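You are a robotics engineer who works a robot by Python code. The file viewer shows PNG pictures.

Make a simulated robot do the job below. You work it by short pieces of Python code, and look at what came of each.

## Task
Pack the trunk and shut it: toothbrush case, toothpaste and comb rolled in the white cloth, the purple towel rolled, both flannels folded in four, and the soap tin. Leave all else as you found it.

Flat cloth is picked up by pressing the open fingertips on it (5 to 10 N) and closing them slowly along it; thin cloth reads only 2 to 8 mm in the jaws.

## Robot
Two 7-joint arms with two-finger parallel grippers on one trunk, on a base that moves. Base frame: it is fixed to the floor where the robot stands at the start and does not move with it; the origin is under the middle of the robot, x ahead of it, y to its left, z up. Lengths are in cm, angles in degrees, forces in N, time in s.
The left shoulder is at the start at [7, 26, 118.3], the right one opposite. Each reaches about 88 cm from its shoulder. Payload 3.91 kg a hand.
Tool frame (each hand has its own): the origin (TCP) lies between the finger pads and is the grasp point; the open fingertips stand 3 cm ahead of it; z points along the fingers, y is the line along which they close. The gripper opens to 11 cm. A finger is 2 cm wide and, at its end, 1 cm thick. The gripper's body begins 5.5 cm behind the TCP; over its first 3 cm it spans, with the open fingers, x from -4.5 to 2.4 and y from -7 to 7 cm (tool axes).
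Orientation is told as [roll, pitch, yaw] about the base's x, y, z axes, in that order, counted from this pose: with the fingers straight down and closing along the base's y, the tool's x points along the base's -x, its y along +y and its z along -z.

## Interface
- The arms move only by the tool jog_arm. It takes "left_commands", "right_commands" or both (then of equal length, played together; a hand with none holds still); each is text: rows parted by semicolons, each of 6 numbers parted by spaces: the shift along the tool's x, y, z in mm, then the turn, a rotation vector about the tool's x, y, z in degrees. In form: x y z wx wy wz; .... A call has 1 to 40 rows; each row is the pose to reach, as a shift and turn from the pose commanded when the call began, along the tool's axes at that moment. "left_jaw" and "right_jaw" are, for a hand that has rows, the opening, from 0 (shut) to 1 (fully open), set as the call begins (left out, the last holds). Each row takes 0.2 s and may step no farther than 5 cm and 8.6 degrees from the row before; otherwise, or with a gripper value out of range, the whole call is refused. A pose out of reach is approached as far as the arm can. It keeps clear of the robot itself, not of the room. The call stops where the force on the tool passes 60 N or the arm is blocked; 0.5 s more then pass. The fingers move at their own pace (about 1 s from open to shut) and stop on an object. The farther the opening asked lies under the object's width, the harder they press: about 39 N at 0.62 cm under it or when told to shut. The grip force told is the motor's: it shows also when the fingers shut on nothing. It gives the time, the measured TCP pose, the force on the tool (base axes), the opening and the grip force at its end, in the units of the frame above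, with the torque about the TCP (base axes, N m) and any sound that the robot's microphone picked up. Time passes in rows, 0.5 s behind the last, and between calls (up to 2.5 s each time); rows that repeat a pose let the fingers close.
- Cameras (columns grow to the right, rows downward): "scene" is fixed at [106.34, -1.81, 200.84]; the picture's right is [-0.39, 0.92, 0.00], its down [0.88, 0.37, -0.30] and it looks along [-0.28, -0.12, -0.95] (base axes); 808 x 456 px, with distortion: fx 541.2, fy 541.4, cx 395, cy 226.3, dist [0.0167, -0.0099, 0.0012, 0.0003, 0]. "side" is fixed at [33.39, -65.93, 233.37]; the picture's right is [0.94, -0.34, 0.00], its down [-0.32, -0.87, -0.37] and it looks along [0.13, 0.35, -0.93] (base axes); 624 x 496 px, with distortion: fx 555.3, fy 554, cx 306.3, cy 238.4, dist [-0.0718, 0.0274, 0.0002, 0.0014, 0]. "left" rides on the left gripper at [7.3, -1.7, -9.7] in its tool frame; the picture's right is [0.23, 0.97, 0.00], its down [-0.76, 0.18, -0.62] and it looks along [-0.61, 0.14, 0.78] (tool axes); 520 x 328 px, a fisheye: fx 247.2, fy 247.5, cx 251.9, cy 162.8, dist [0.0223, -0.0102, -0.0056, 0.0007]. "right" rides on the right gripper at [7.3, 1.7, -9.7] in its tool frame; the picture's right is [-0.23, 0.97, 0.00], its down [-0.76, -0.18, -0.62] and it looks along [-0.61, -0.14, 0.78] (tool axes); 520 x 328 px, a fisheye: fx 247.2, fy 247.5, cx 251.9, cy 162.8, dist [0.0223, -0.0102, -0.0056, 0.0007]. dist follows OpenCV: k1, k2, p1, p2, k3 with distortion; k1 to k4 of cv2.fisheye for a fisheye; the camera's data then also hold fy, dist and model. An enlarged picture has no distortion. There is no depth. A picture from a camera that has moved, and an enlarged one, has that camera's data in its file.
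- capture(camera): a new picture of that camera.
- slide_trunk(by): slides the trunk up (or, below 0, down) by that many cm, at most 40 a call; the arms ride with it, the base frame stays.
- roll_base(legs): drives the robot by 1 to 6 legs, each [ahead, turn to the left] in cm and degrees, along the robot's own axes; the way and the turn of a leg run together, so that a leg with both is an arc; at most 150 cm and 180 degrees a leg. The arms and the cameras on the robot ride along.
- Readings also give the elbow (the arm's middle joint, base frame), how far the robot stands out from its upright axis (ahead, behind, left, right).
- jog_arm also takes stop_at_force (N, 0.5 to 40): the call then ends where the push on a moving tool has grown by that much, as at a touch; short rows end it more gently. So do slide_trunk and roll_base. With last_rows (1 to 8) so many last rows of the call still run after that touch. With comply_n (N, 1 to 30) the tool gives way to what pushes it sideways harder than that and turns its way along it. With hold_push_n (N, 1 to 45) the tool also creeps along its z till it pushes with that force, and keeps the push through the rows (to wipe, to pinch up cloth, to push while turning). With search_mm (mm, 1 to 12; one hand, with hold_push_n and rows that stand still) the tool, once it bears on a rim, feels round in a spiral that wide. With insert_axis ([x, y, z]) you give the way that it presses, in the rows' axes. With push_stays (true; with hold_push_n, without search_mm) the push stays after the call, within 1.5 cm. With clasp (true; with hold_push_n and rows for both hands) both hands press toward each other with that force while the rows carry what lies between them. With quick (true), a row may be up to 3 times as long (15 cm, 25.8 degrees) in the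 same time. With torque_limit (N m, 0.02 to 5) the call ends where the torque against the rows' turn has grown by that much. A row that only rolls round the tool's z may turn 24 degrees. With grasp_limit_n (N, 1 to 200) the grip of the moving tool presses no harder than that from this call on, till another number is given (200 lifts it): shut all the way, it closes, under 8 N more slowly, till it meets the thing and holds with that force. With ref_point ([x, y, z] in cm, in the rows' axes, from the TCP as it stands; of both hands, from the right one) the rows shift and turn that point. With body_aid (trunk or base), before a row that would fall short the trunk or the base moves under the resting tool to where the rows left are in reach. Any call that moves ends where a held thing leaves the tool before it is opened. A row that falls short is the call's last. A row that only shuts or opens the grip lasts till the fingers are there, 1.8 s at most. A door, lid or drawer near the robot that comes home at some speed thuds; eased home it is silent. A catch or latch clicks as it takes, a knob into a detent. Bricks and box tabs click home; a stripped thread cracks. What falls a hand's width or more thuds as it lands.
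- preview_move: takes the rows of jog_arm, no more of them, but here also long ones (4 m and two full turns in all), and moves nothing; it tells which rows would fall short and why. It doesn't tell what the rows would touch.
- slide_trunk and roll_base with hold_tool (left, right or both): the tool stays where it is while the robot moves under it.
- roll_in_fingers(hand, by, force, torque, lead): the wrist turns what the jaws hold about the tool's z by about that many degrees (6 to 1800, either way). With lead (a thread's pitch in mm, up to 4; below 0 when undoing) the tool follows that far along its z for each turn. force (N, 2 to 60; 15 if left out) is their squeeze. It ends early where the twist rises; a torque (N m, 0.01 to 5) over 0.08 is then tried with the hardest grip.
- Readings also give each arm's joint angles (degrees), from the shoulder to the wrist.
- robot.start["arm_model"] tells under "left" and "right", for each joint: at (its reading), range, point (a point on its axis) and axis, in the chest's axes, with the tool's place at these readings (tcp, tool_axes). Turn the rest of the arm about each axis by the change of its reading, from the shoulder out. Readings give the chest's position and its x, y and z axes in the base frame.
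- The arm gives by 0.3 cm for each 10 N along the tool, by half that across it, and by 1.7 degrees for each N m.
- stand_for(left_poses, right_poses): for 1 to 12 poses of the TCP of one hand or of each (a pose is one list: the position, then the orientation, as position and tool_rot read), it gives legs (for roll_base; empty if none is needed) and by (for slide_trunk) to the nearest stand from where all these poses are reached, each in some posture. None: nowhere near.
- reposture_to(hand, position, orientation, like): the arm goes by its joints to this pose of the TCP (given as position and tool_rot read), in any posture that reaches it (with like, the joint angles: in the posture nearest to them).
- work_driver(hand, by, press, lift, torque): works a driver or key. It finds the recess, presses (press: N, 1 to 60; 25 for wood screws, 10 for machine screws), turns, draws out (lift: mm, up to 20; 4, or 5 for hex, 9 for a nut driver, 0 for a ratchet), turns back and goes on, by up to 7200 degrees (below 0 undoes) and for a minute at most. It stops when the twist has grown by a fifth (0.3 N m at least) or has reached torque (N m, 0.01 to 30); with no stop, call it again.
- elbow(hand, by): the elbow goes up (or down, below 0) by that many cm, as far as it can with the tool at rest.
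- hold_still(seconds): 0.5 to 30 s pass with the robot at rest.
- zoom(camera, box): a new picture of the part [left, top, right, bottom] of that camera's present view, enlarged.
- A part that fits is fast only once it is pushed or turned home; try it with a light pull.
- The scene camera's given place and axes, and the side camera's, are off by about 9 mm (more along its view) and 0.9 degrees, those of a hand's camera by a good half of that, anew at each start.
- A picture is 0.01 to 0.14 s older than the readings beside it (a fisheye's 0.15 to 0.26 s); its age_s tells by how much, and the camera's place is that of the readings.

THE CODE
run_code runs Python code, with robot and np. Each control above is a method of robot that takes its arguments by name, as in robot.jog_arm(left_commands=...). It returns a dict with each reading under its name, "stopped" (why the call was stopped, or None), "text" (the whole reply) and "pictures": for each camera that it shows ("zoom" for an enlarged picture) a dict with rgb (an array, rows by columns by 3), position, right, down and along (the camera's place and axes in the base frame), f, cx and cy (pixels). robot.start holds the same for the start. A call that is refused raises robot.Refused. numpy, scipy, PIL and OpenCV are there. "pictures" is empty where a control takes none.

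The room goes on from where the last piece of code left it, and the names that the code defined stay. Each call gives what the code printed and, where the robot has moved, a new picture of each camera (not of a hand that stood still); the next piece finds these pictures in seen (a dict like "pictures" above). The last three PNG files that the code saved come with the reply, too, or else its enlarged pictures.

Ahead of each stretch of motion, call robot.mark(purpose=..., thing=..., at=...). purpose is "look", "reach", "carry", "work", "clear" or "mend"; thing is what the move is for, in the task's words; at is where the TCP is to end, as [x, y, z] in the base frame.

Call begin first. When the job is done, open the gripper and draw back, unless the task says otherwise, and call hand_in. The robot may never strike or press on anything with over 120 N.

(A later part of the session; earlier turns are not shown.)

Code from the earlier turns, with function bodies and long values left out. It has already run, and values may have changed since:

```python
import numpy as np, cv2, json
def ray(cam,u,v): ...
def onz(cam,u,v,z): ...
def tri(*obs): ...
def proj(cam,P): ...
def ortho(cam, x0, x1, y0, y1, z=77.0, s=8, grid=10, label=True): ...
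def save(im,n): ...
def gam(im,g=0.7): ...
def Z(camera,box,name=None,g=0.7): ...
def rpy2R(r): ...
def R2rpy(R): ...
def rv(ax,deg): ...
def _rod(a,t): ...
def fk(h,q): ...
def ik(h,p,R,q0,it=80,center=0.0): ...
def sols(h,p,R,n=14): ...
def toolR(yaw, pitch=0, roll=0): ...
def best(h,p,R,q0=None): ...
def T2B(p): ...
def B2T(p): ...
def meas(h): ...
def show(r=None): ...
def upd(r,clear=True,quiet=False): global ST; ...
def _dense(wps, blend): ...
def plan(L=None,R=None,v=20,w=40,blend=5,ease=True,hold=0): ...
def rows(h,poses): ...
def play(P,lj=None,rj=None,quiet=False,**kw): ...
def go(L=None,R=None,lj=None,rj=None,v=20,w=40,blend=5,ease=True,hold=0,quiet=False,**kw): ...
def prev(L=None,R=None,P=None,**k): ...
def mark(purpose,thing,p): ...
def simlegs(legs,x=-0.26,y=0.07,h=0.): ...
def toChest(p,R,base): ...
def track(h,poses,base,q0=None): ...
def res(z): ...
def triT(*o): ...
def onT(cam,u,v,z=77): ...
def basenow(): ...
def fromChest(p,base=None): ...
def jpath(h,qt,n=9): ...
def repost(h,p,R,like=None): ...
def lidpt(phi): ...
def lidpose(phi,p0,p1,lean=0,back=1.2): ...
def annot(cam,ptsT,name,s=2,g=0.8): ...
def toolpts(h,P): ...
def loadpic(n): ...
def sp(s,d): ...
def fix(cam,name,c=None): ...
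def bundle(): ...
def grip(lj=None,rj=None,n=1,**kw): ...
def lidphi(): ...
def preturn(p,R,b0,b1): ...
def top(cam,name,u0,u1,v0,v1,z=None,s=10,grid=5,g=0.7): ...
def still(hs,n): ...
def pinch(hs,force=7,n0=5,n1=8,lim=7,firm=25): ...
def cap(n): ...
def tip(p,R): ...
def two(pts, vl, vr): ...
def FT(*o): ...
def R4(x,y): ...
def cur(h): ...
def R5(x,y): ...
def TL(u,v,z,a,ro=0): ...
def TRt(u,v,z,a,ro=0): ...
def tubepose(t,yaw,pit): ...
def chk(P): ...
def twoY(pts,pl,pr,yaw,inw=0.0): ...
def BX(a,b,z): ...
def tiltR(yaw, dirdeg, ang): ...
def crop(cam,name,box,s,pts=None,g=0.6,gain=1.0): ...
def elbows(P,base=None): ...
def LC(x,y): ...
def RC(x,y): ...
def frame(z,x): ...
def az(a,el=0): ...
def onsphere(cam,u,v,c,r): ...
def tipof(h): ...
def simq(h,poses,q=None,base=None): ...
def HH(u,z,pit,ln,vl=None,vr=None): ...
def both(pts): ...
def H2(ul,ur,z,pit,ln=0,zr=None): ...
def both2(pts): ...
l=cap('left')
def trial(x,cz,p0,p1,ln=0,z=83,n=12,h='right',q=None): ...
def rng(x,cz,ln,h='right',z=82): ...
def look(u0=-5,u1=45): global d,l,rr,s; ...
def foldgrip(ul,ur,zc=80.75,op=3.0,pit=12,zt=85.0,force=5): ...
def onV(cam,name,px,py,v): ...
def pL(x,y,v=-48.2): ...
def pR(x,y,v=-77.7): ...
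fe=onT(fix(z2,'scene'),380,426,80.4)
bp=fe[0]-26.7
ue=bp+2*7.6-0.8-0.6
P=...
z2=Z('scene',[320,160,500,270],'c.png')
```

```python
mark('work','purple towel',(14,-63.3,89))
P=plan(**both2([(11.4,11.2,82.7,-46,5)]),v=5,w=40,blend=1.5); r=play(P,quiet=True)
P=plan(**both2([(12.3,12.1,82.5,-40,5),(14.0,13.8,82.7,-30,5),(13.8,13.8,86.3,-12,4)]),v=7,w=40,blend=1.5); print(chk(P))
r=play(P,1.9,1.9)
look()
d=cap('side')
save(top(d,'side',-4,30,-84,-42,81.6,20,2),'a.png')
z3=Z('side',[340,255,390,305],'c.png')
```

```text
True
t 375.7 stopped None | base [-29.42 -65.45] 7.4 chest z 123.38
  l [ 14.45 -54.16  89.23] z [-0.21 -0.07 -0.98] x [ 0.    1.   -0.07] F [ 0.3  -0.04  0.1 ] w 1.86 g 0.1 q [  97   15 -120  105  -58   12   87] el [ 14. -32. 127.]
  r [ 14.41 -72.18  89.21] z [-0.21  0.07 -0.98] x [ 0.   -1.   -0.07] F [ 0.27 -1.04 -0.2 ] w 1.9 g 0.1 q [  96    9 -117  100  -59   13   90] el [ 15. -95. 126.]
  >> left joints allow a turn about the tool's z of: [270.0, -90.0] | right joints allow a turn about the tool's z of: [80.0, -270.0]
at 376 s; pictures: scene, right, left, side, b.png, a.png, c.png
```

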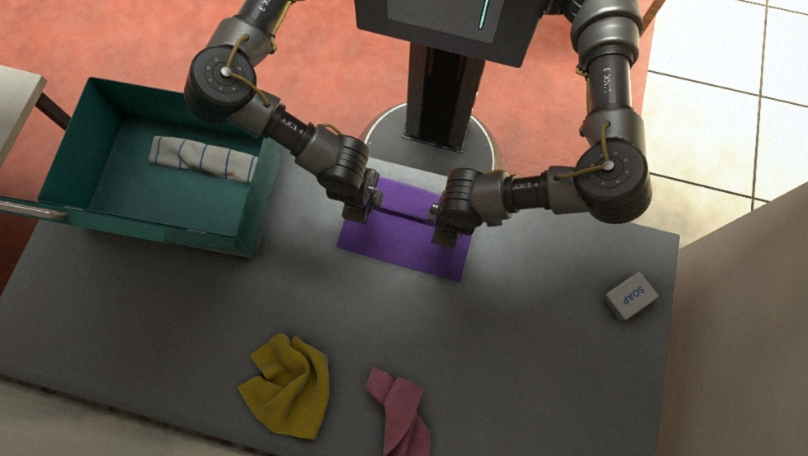

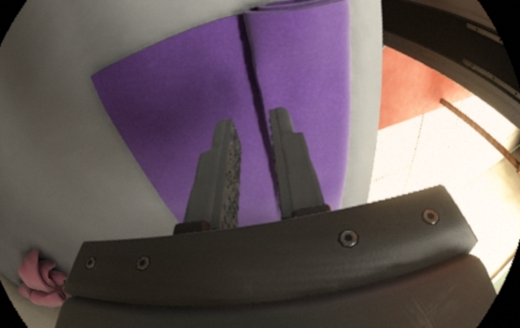

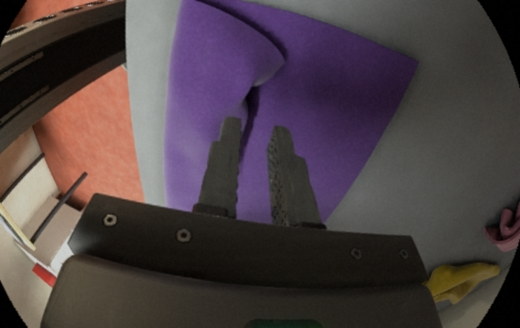

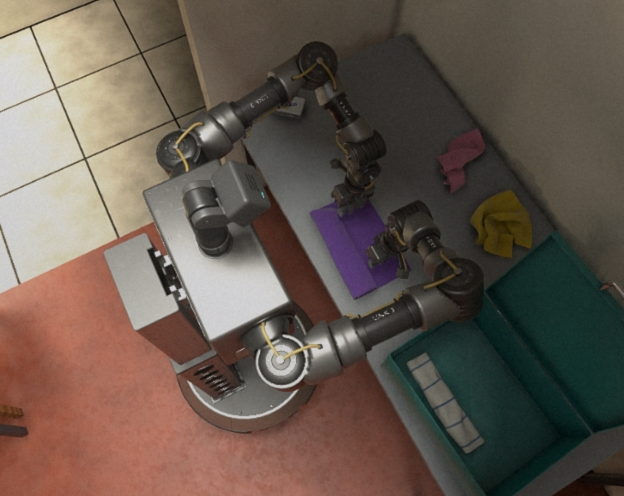

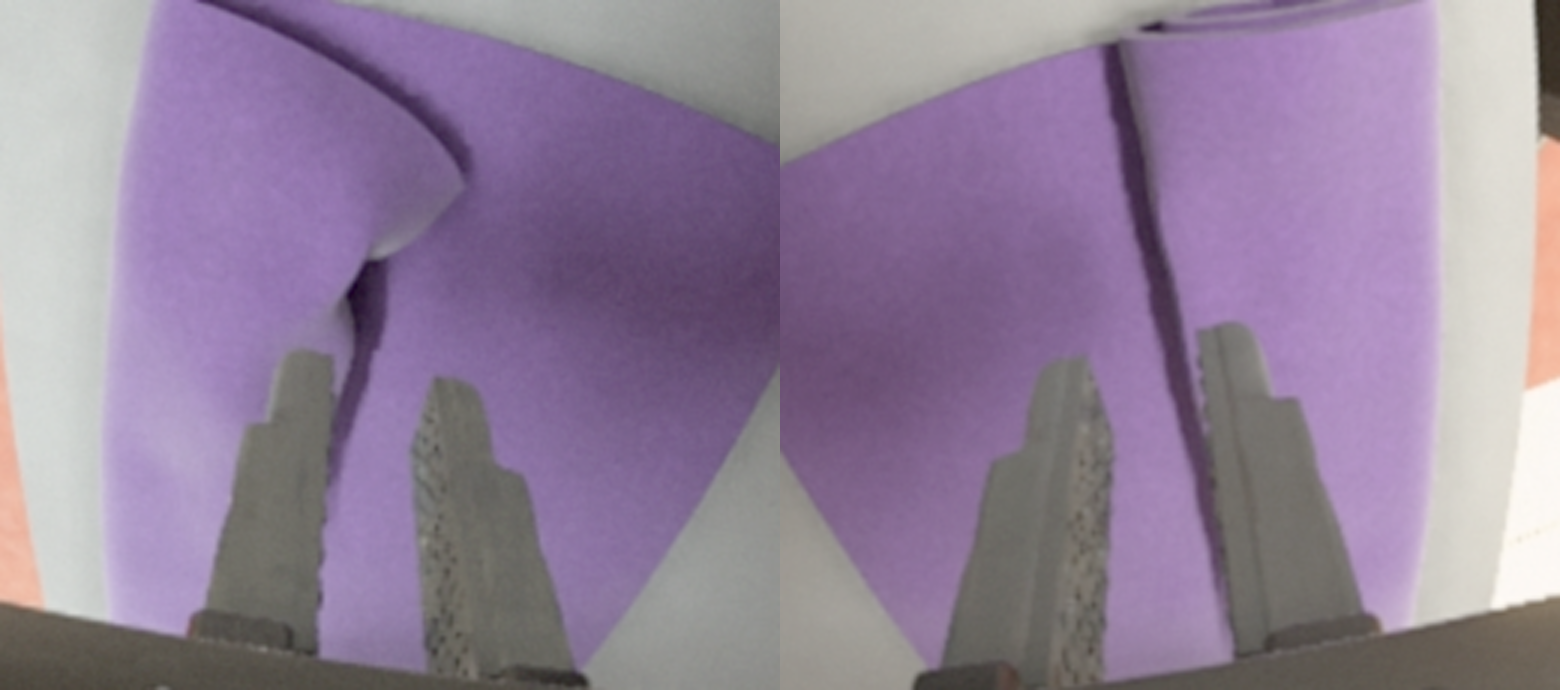

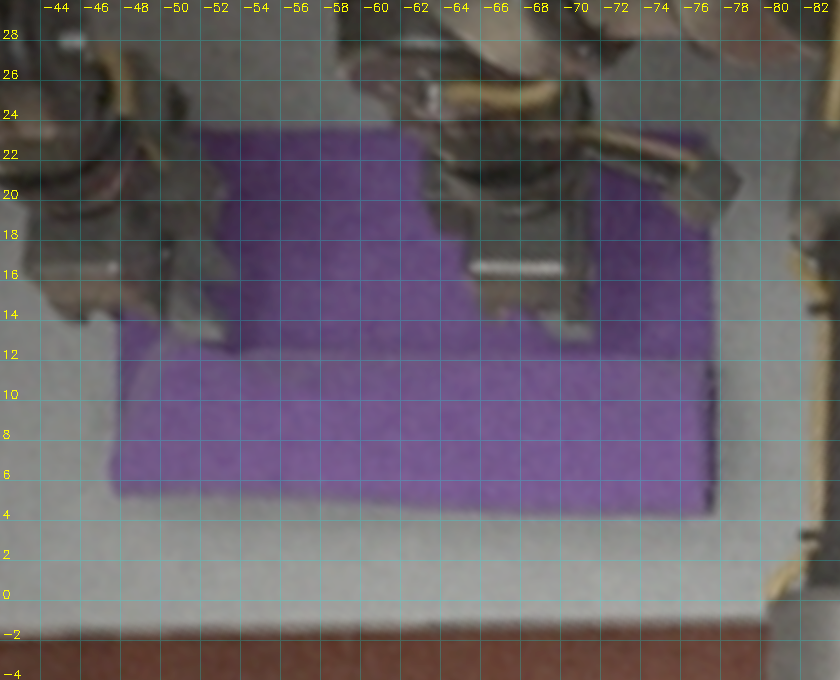

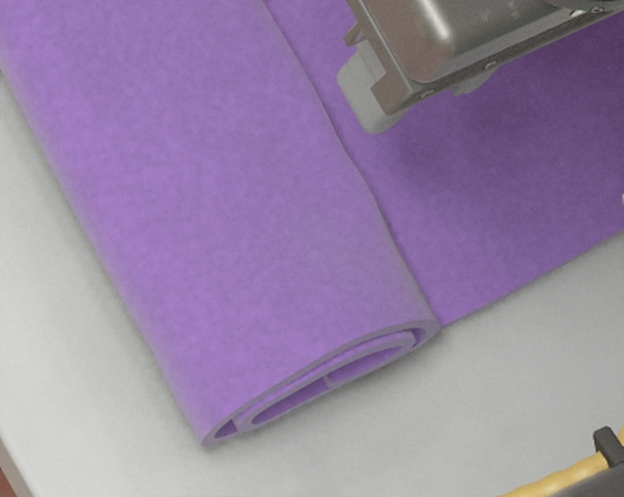

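```python
zl=Z('left',[170,0,330,130],'a.png')
zs=Z('side',[303,188,353,238],'b.png')
print(FT((zl,'left',330,205),(zs,'side',330,200)) if False else '')
print(zl['rgb'].shape)
```

```text
(520, 520, 3)
at 376 s; pictures: a.png, b.png
```

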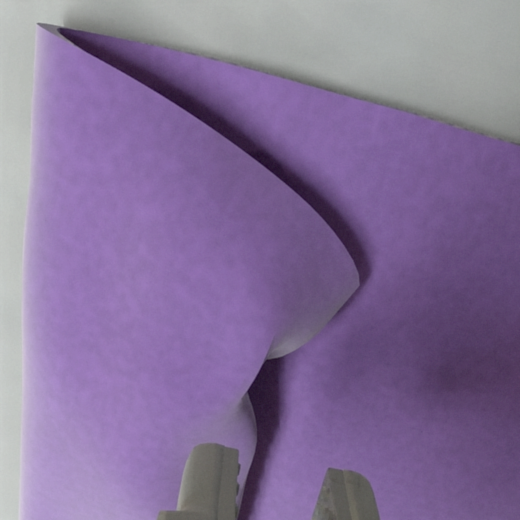

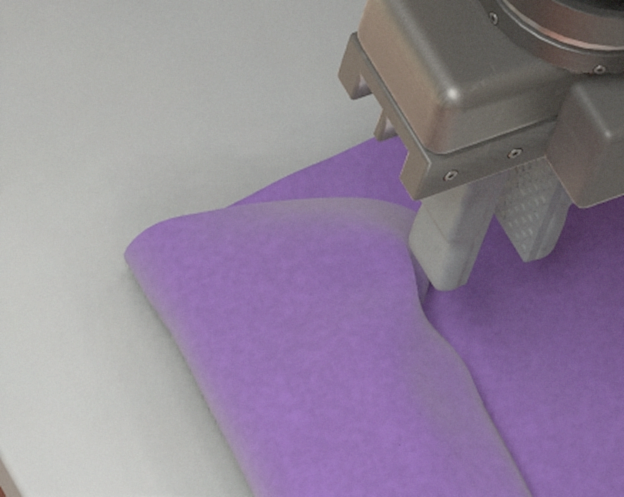

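```python
cl=fix(zl,'left')
for nm,px,z in (('corner',(358,287),81.2),('kink',(268,358),82),('front',(256,440),82),('near',(38,24),81.2),('edge',(518,144),80.4)):
    print(nm,np.round(onT(cl,px[0],px[1],z),2))
save(top(l,'left',0,28,-66,-42,81.3,28,2),'a.png')
```

```text
corner [ 14.22 -51.06  81.2 ]
kink [ 12.47 -53.21  82.  ]
front [ 12.65 -55.73  82.  ]
near [  5.66 -47.62  81.2 ]
edge [ 16.76 -47.36  80.4 ]
at 376 s; pictures: a.png
```

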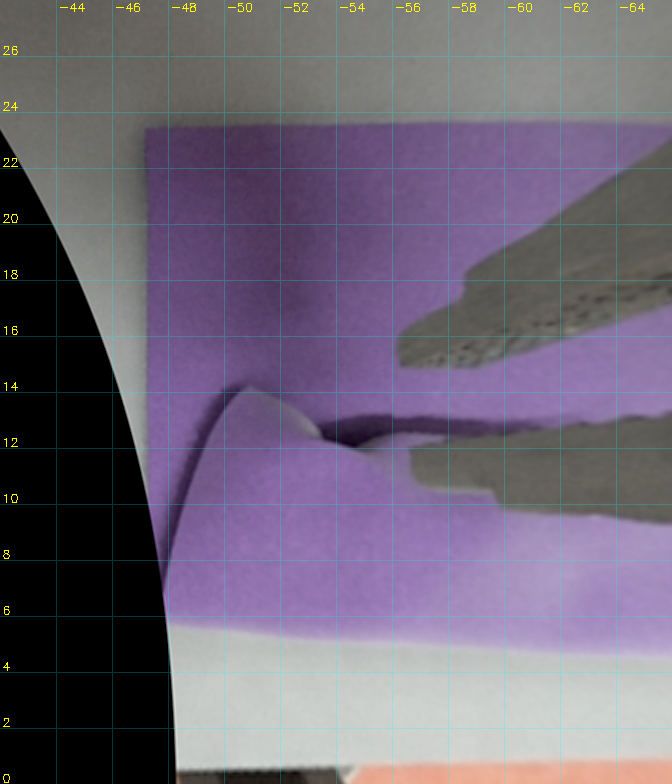

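```python
mark('mend','purple towel',(8.9,-49.3,83.9))
Rl=toolR(-90,0,0)
go(L=[tip((11.0,-52.6,85.6),Rl),tip((10.1,-52.2,83.5),Rl),tip((10.1,-52.2,80.95),Rl)],lj=11,v=9,w=35,blend=1.5,quiet=True)
r=go(L=[tip((9.3,-51.0,80.95),Rl),tip((8.7,-49.2,80.95),Rl)],lj=7.6,v=3.5,w=35,blend=1.0,grasp_limit_n=9,hold=2)
l=cap('left')
save(np.array(crop(l,'left',(100,0,420,230),3)),'b.png')
zs=Z('scene',[410,170,500,260],'a.png')
```

```text
t 379.9 stopped None | base [-29.42 -65.45] 7.4 chest z 122.88
  l [  8.73 -49.23  83.93] z [-0. -0. -1.] x [-0.01  1.    0.  ] F [0.41 0.05 0.1 ] w 7.94 g 0.0 q [  93   18 -125  122  -59  -15   99] el [ 14. -30. 123.]
  r [ 14.43 -72.18  89.19] z [-0.21  0.07 -0.98] x [ 0.   -1.   -0.07] F [ 0.08 -0.92 -0.6 ] w 1.9 g 0.1 q [  97    9 -117  101  -59   14   90] el [ 15. -95. 126.]
  >> left joints allow a turn about the tool's z of: [270.0, -70.0]
at 380 s; pictures: scene, left, side, b.png, a.png
```

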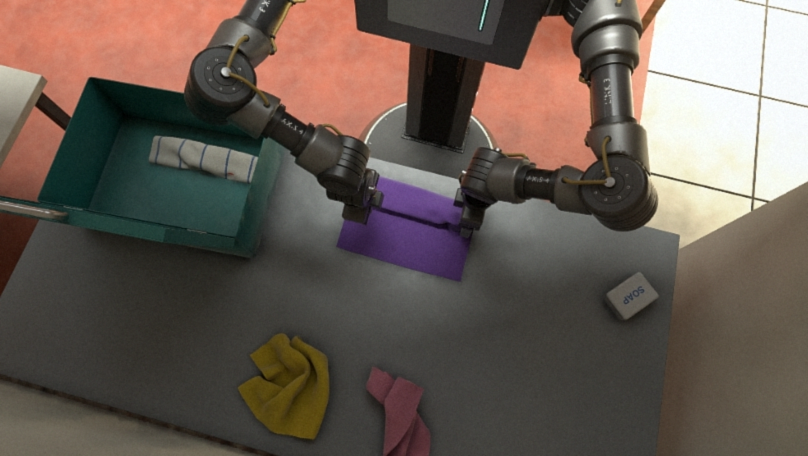

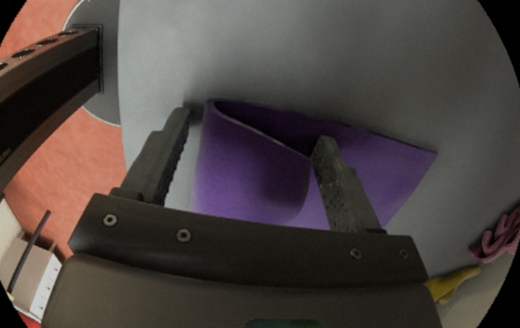

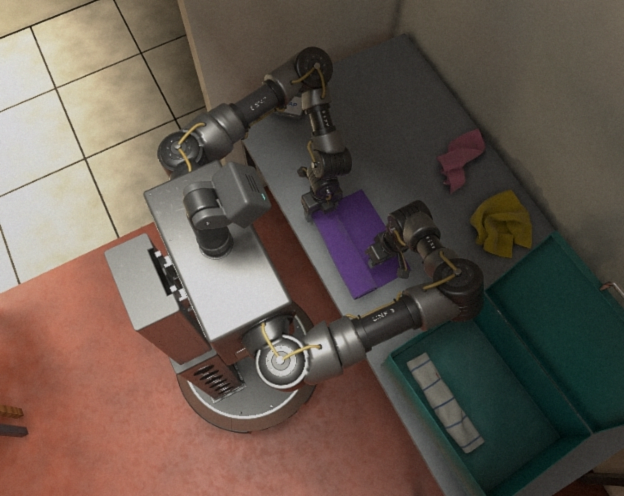

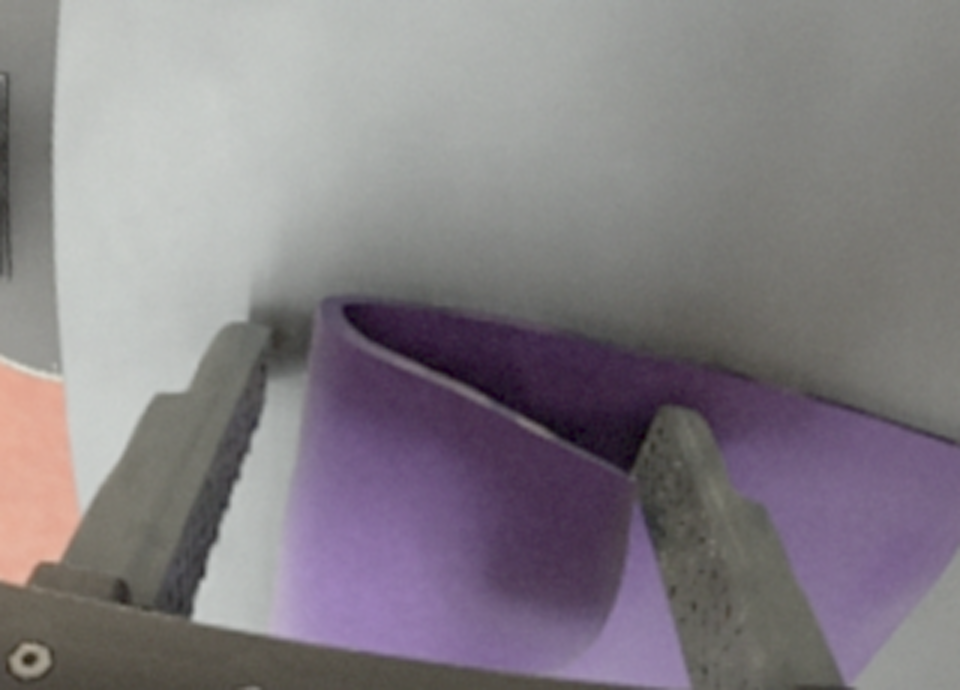

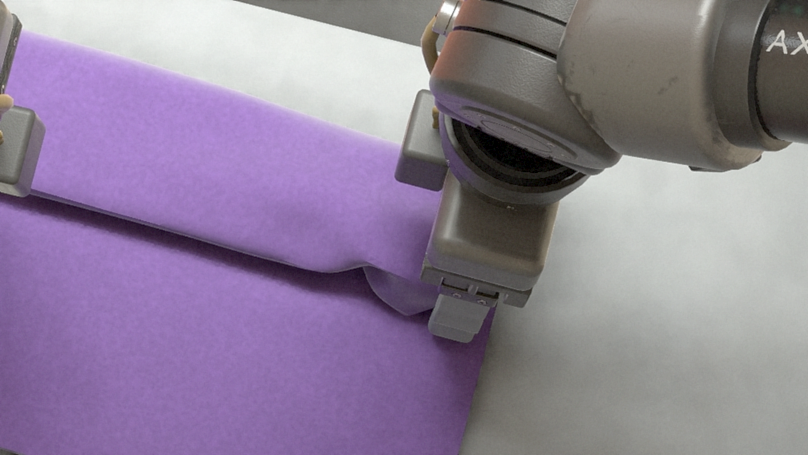

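```python
VL,VR=-53.6,-72.0
mark('reach','purple towel',(5.3,-63,84))
W=both2([(7.6,8.0,85.6,8,2),(6.6,5.9,83.8,21,0),(6.6,5.9,81.2,21,0)])
W['L']=[tip((9.2,-49.6,84.6),Rl)]+W['L']; W['R']=[H2(0,12.0,86.2,-6,3)[1]]+W['R']
P=plan(**W,v=11,w=45,blend=1.5); print(chk(P))
# the left fingers rise wide first, then narrow above the roll
Pa=plan(L=[tip((9.1,-49.5,85.0),Rl)],R=[H2(0,11.0,86.2,-4,3)[1]],v=11,w=45)
r=play(Pa,8.8,3.5,quiet=True,grasp_limit_n=30)
P=plan(**both2([(7.0,7.0,85.3,12,1),(6.6,5.9,83.8,21,0),(6.6,5.9,81.2,21,0)]),v=9,w=45,blend=1.5); print(chk(P))
r=play(P,3.5,3.5)
look()
```

```text
True
True
t 383.1 stopped None | base [-29.42 -65.45] 7.4 chest z 123.12
  l [  5.54 -53.66  84.08] z [ 0.36  0.   -0.93] x [-0.  1.  0.] F [ 1.41 -0.79  2.2 ] w 3.48 g 0.7 q [  91   -6 -134  134  -74  -43  141] el [ 15. -46. 121.]
  r [  4.82 -71.95  84.07] z [ 0.36 -0.   -0.93] x [-0. -1.  0.] F [ 0.13 -0.52  0.9 ] w 3.51 g 0.4 q [  91  -14 -130  128  -74  -36  144] el [ 13. -80. 122.]
  >> left joints allow a turn about the tool's z of: [310.0, -30.0] | right joints allow a turn about the tool's z of: [20.0, -310.0]
at 383 s; pictures: scene, right, left, side, b.png
```

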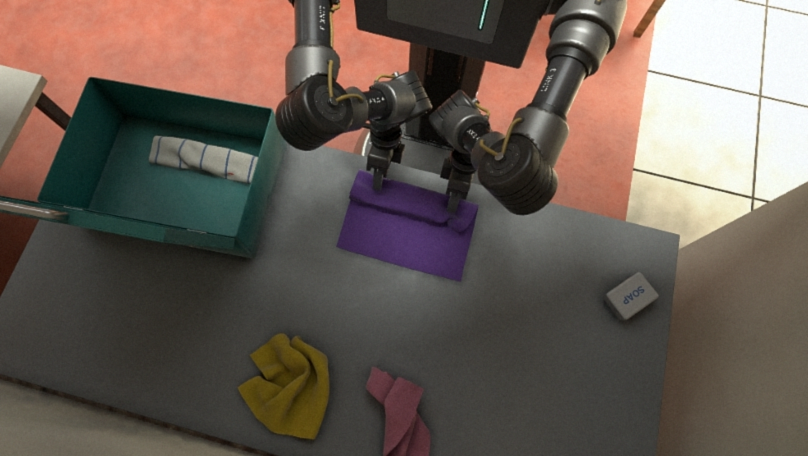

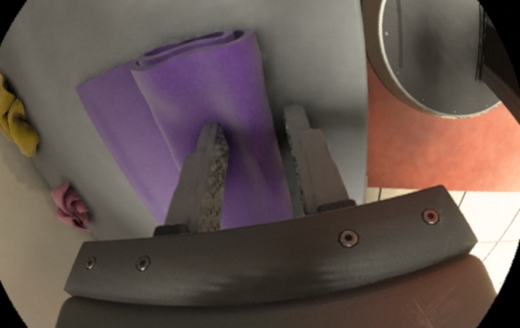

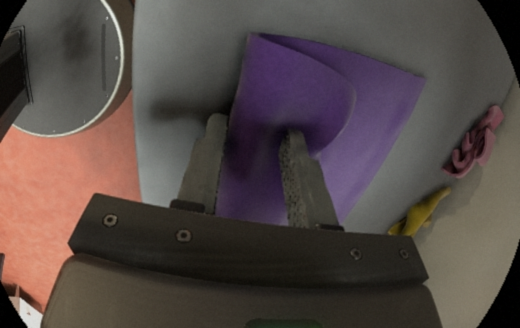

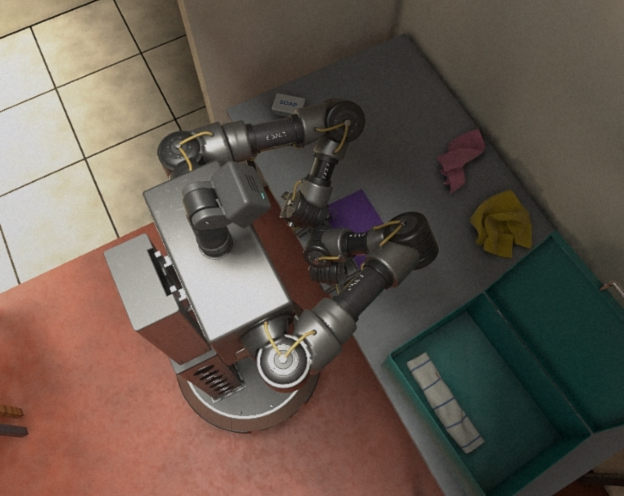

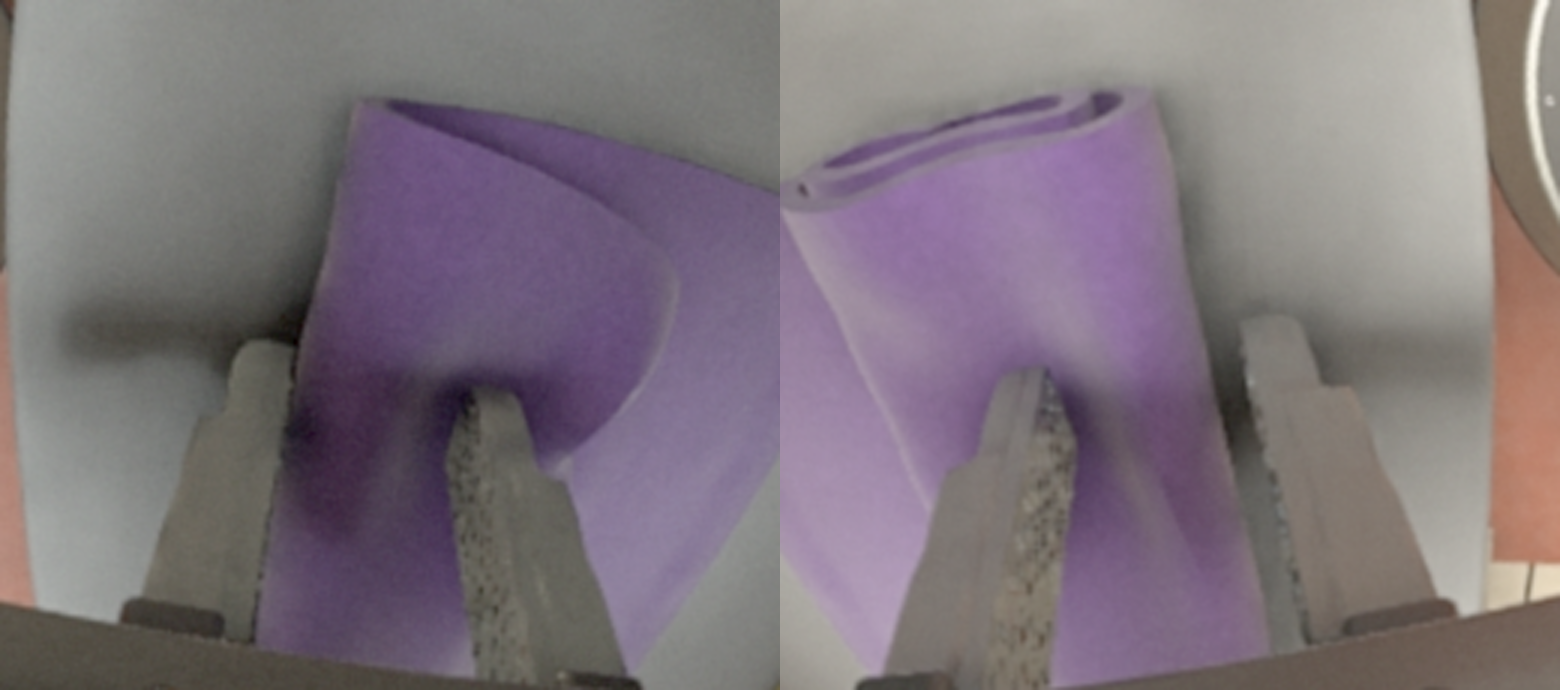

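```python
mark('work','purple towel',(9,-63,89.5))
r=grip(0,0,7,grasp_limit_n=15)
look()
```

```text
t 386.3 stopped None | base [-29.42 -65.45] 7.4 chest z 123.11
  l [  5.47 -53.65  84.22] z [ 0.36 -0.   -0.93] x [ 0.  1. -0.] F [-0.38 -0.56  7.3 ] w 1.27 g 13.5 q [  91   -5 -133  134  -74  -43  141] el [ 15. -45. 122.]
  r [  4.73 -71.99  84.09] z [ 0.36 -0.   -0.93] x [-0. -1.  0.] F [ 1.18 -0.26  3.  ] w 0.87 g 16.2 q [  91  -14 -130  129  -75  -37  145] el [ 13. -80. 122.]
  >> left joints allow a turn about the tool's z of: [310.0, -30.0] | right joints allow a turn about the tool's z of: [20.0, -310.0]
at 386 s; pictures: scene, right, left, side, b.png
```

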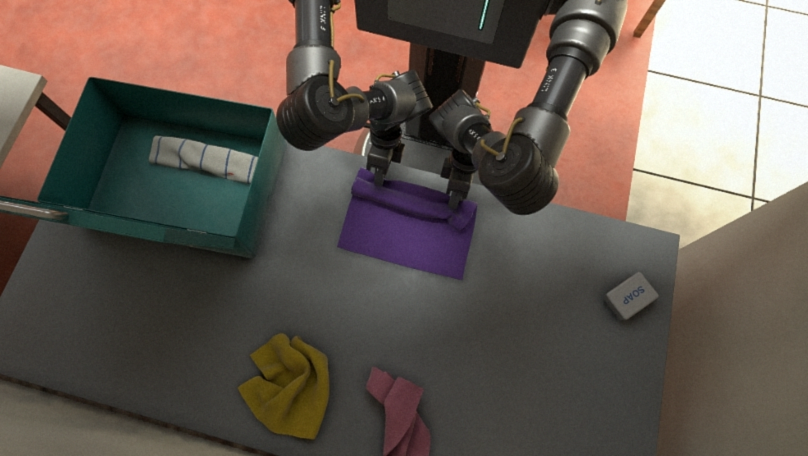

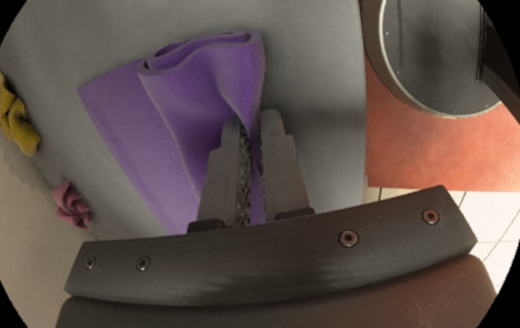

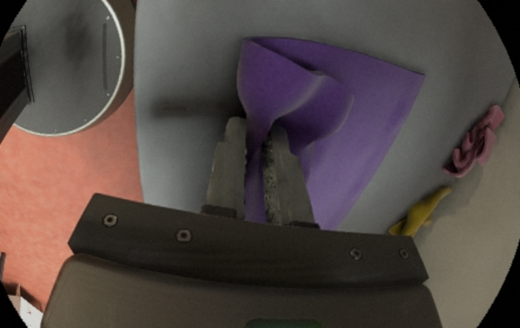

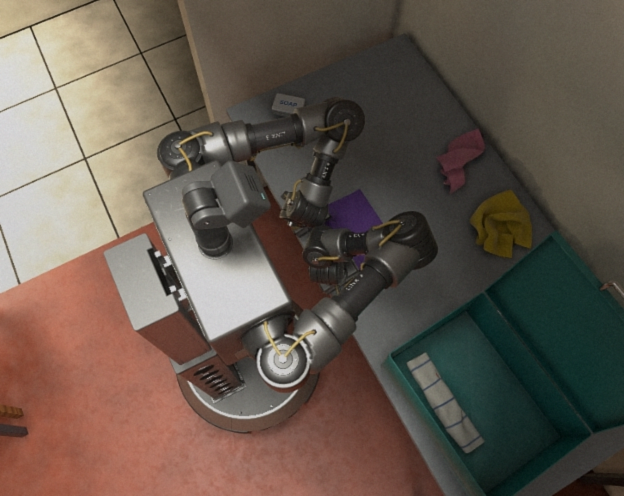

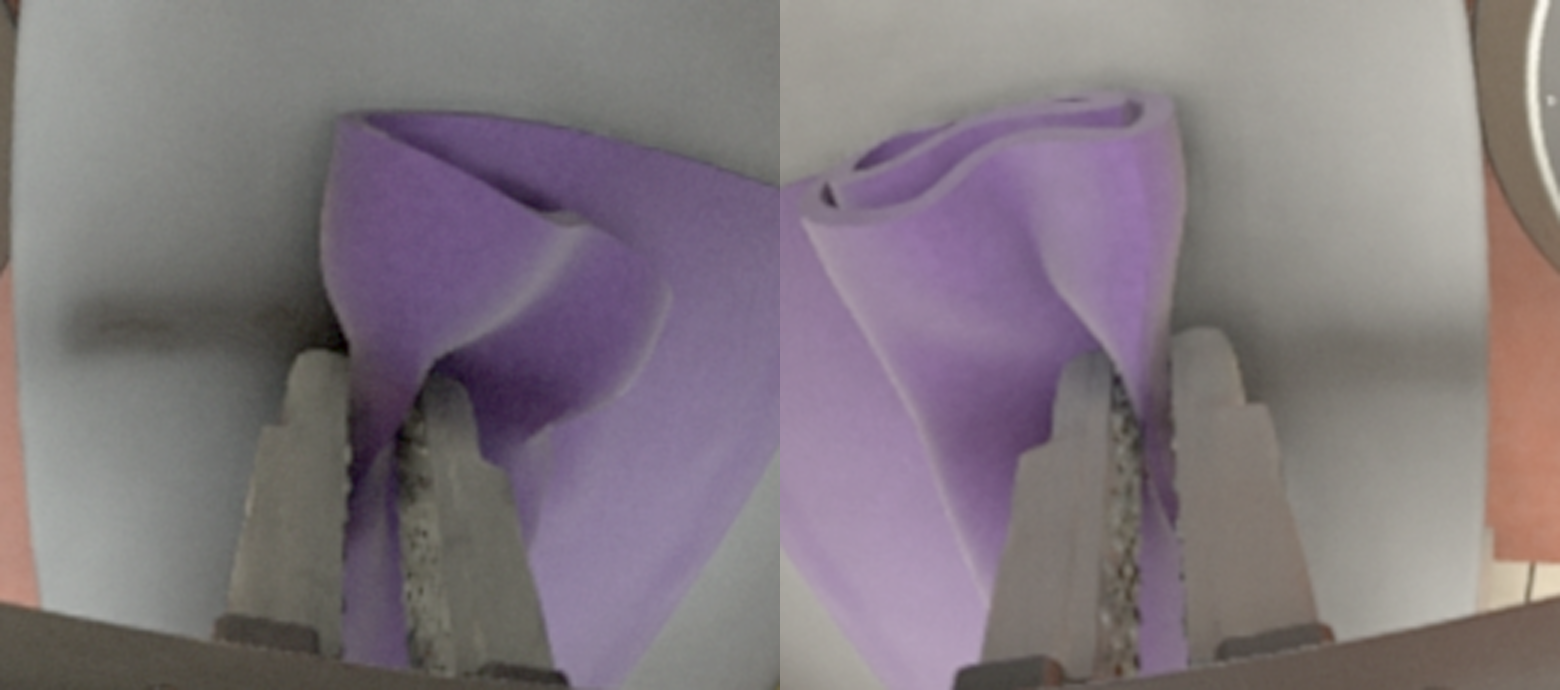

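```python
mark('work','purple towel',(10,-63,89))
P=plan(**both2([(6.4,5.9,83.6,6,0),(6.4,6.0,86.6,-24,3),(6.4,6.2,88.0,-50,5),(7.0,6.9,87.8,-59,5),(7.6,7.5,87.0,-58,5)]),v=8,w=40,blend=1.5); print(chk(P))
r=play(P,0,0,grasp_limit_n=18)
look()
z1=Z('side',[295,180,425,310],'a.png')
z2=Z('scene',[320,160,500,270],'c.png')
```

```text
True
t 389.4 stopped None | base [-29.42 -65.45] 7.4 chest z 122.97
  l [ 10.23 -53.37  88.59] z [-0.85 -0.05 -0.53] x [-0.    1.   -0.09] F [ 0.79 -0.1  -0.3 ] w 0.91 g 15.7 q [  91    0 -138   73  -65   70   59] el [ 15. -42. 121.]
  r [ 10.22 -72.1   88.58] z [-0.85  0.05 -0.53] x [-0.   -1.   -0.09] F [0.53 0.23 0.  ] w 0.68 g 17.3 q [  90   -7 -137   67  -64   74   63] el [ 15. -85. 120.]
  >> left joints allow a turn about the tool's z of: [240.0, -120.0] | right joints allow a turn about the tool's z of: [120.0, -260.0]
at 389 s; pictures: scene, right, left, side, b.png, a.png, c.png
```

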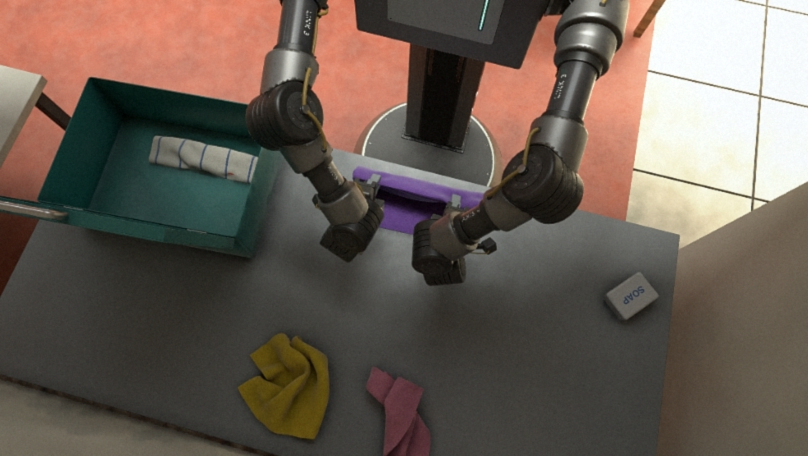

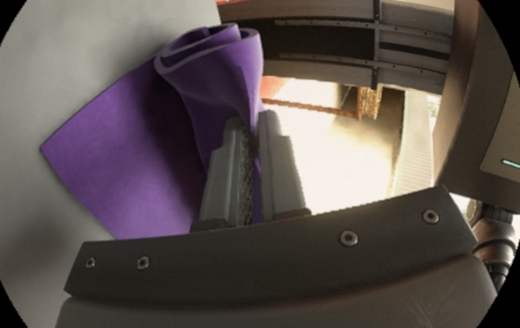

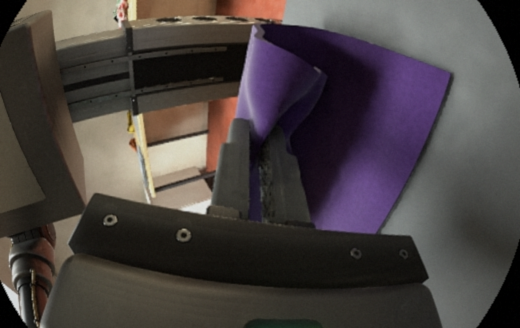

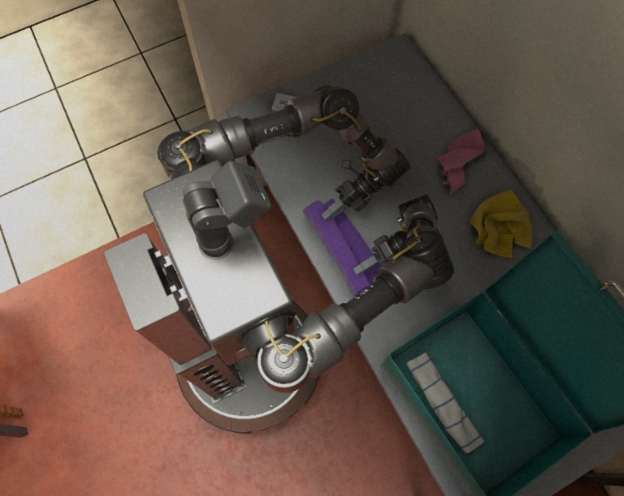

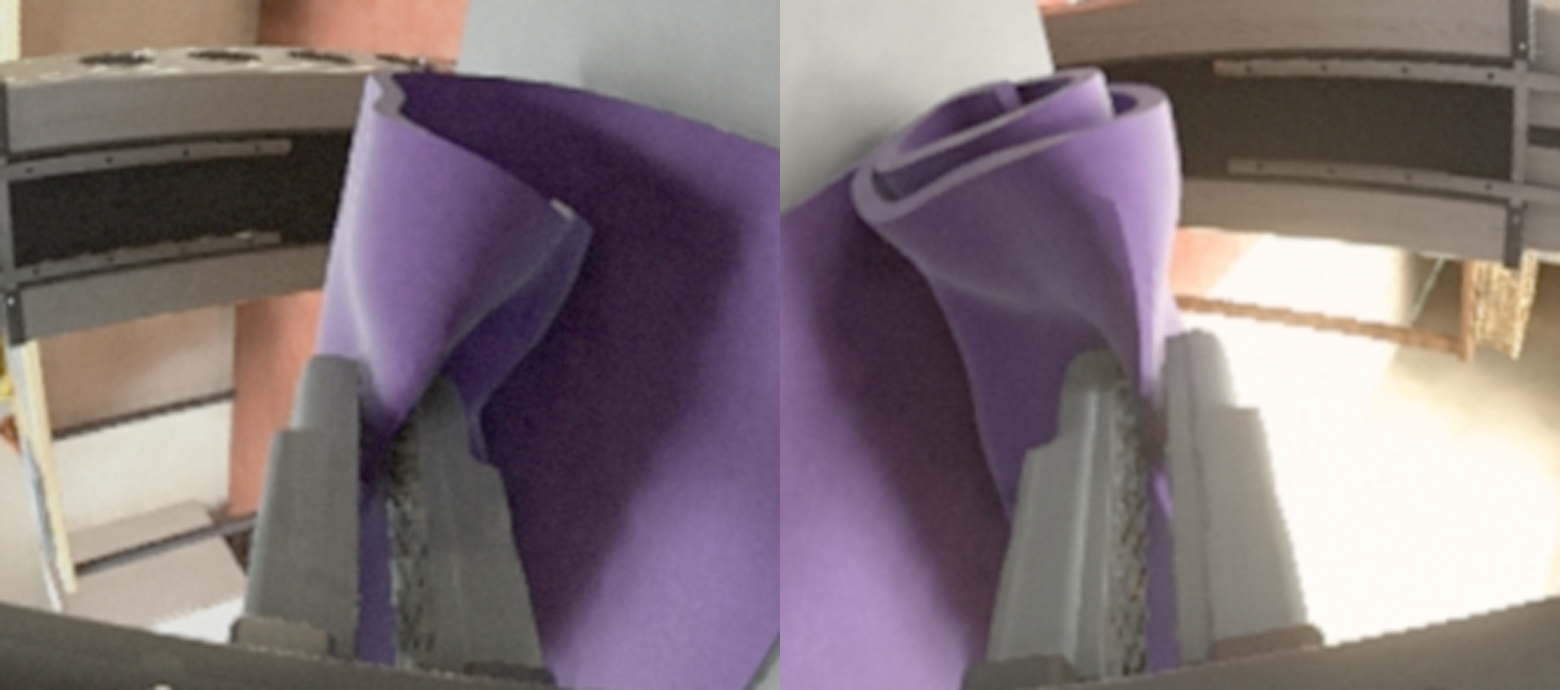

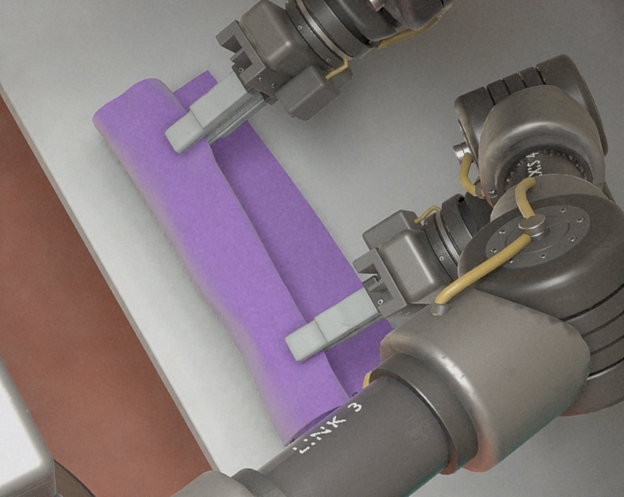

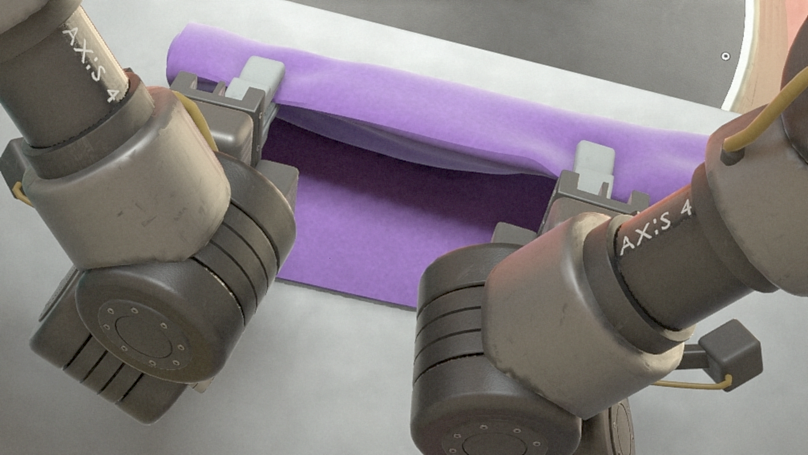

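```python
fe=onT(fix(z2,'scene'),350,293,80.4); print('far edge',fe)
mark('work','purple towel',(13,-63,85))
P=plan(**both2([(7.5,7.4,85.6,-58,5),(9.0,8.9,84.7,-55,5),(10.6,10.5,83.5,-51,5),(11.2,11.1,83.0,-48,5)]),v=6,w=35,blend=1.5); print(chk(P))
r=play(P)
look()
z1=Z('side',[295,180,425,310],'a.png')
z2=Z('scene',[320,160,500,270],'c.png')
```

```text
far edge [ 16.38 -64.67  80.4 ]
True
t 391.3 stopped None | base [-29.43 -65.45] 7.4 chest z 122.97
  l [ 13.45 -53.45  84.96] z [-0.74 -0.06 -0.67] x [ 0.    1.   -0.09] F [ 0.28 -0.14  0.1 ] w 0.89 g 14.8 q [  89    0 -137   68  -62   62   60] el [ 15. -42. 120.]
  r [ 13.27 -72.18  84.98] z [-0.75  0.06 -0.66] x [-0.   -1.   -0.09] F [ 0.24 -1.24  0.1 ] w 0.68 g 17.9 q [  88   -6 -136   63  -62   64   64] el [ 14. -86. 119.]
  >> left joints allow a turn about the tool's z of: [240.0, -120.0] | right joints allow a turn about the tool's z of: [120.0, -250.0]
at 391 s; pictures: scene, right, left, side, b.png, a.png, c.png
```

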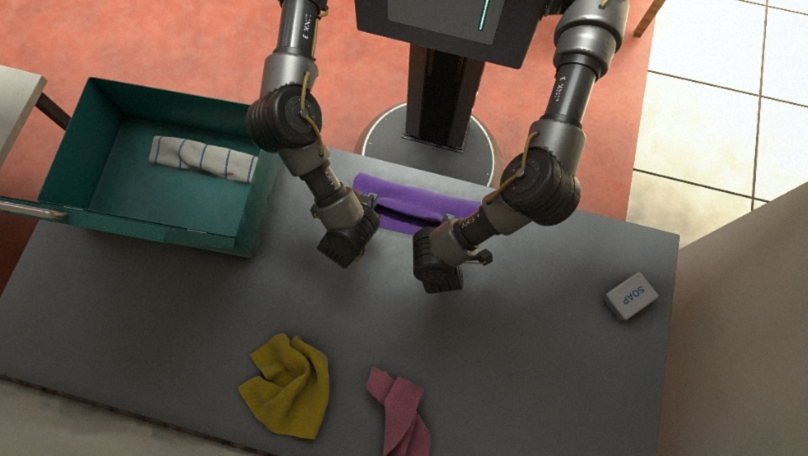

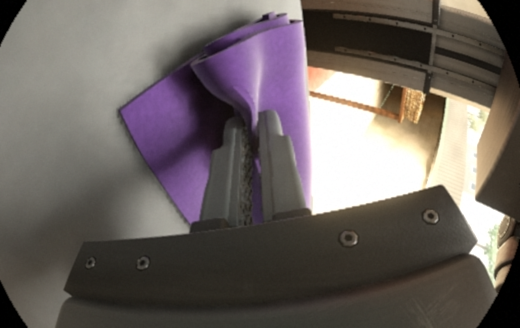

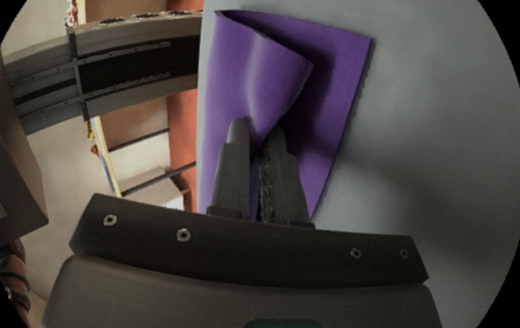

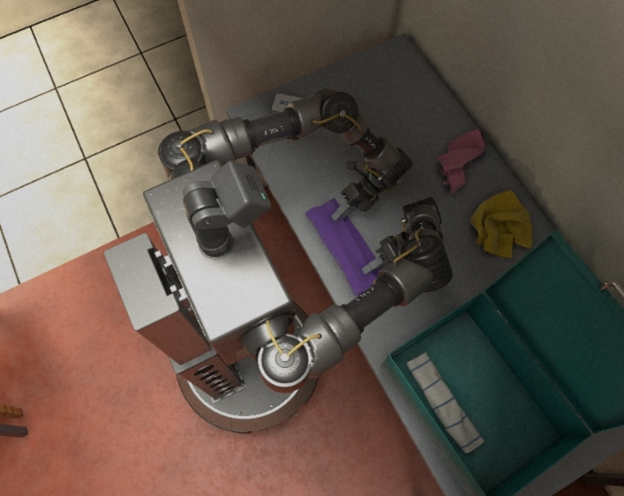

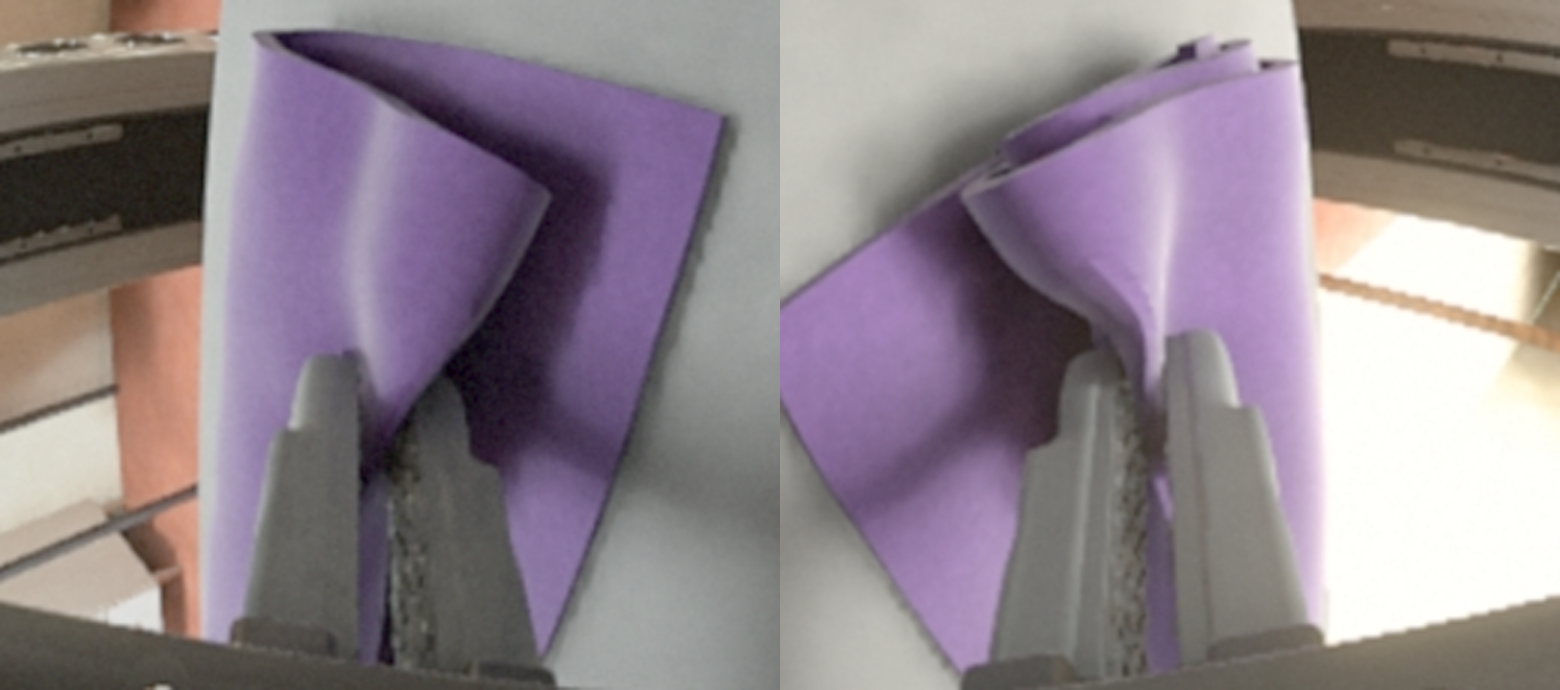

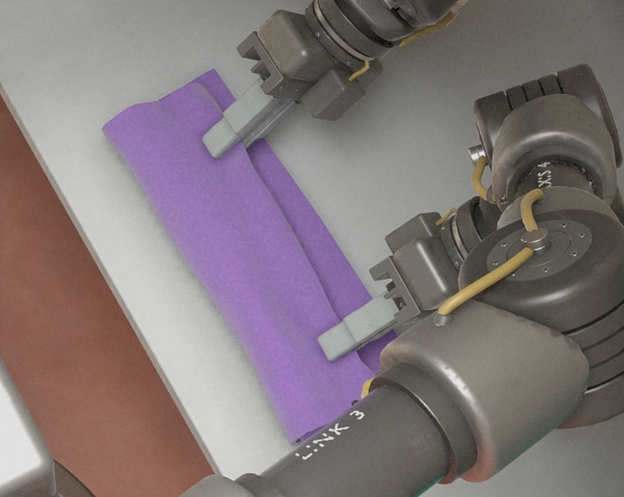

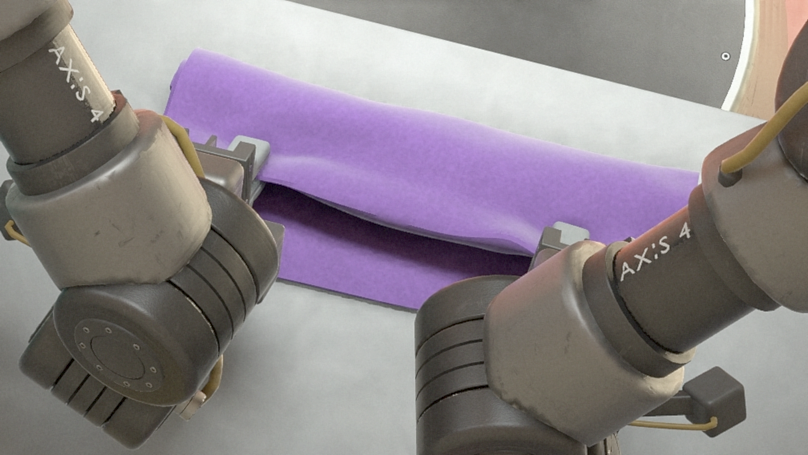

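```python
mark('clear','purple towel',(13,-63,91))
P=plan(**both2([(12.3,12.2,82.8,-42,5),(14.2,14.1,83.0,-32,5),(14.0,14.0,87.5,-10,4)]),v=8,w=40,blend=1.5); print(chk(P))
r=play(P,2.6,2.6)
look()
d=cap('side')
save(top(d,'side',-4,26,-84,-42,82,20,2),'a.png')
z3=Z('side',[340,255,390,305],'c.png')
```

```text
True
t 393.2 stopped None | base [-29.42 -65.45] 7.4 chest z 123.0
  l [ 14.5  -53.35  90.46] z [-0.17 -0.07 -0.98] x [-0.01  1.   -0.07] F [ 0.35  0.36 -0.1 ] w 2.58 g 0.0 q [  98   18 -117  108  -60   10   89] el [ 14. -31. 127.]
  r [ 14.57 -72.25  90.44] z [-0.18  0.07 -0.98] x [ 0.   -1.   -0.07] F [ 0.08 -0.92 -0.3 ] w 2.58 g 0.0 q [  99    9 -118  103  -58   13   93] el [ 15. -95. 127.]
  >> left joints allow a turn about the tool's z of: [270.0, -80.0] | right joints allow a turn about the tool's z of: [80.0, -270.0]
at 393 s; pictures: scene, right, left, side, b.png, a.png, c.png
```

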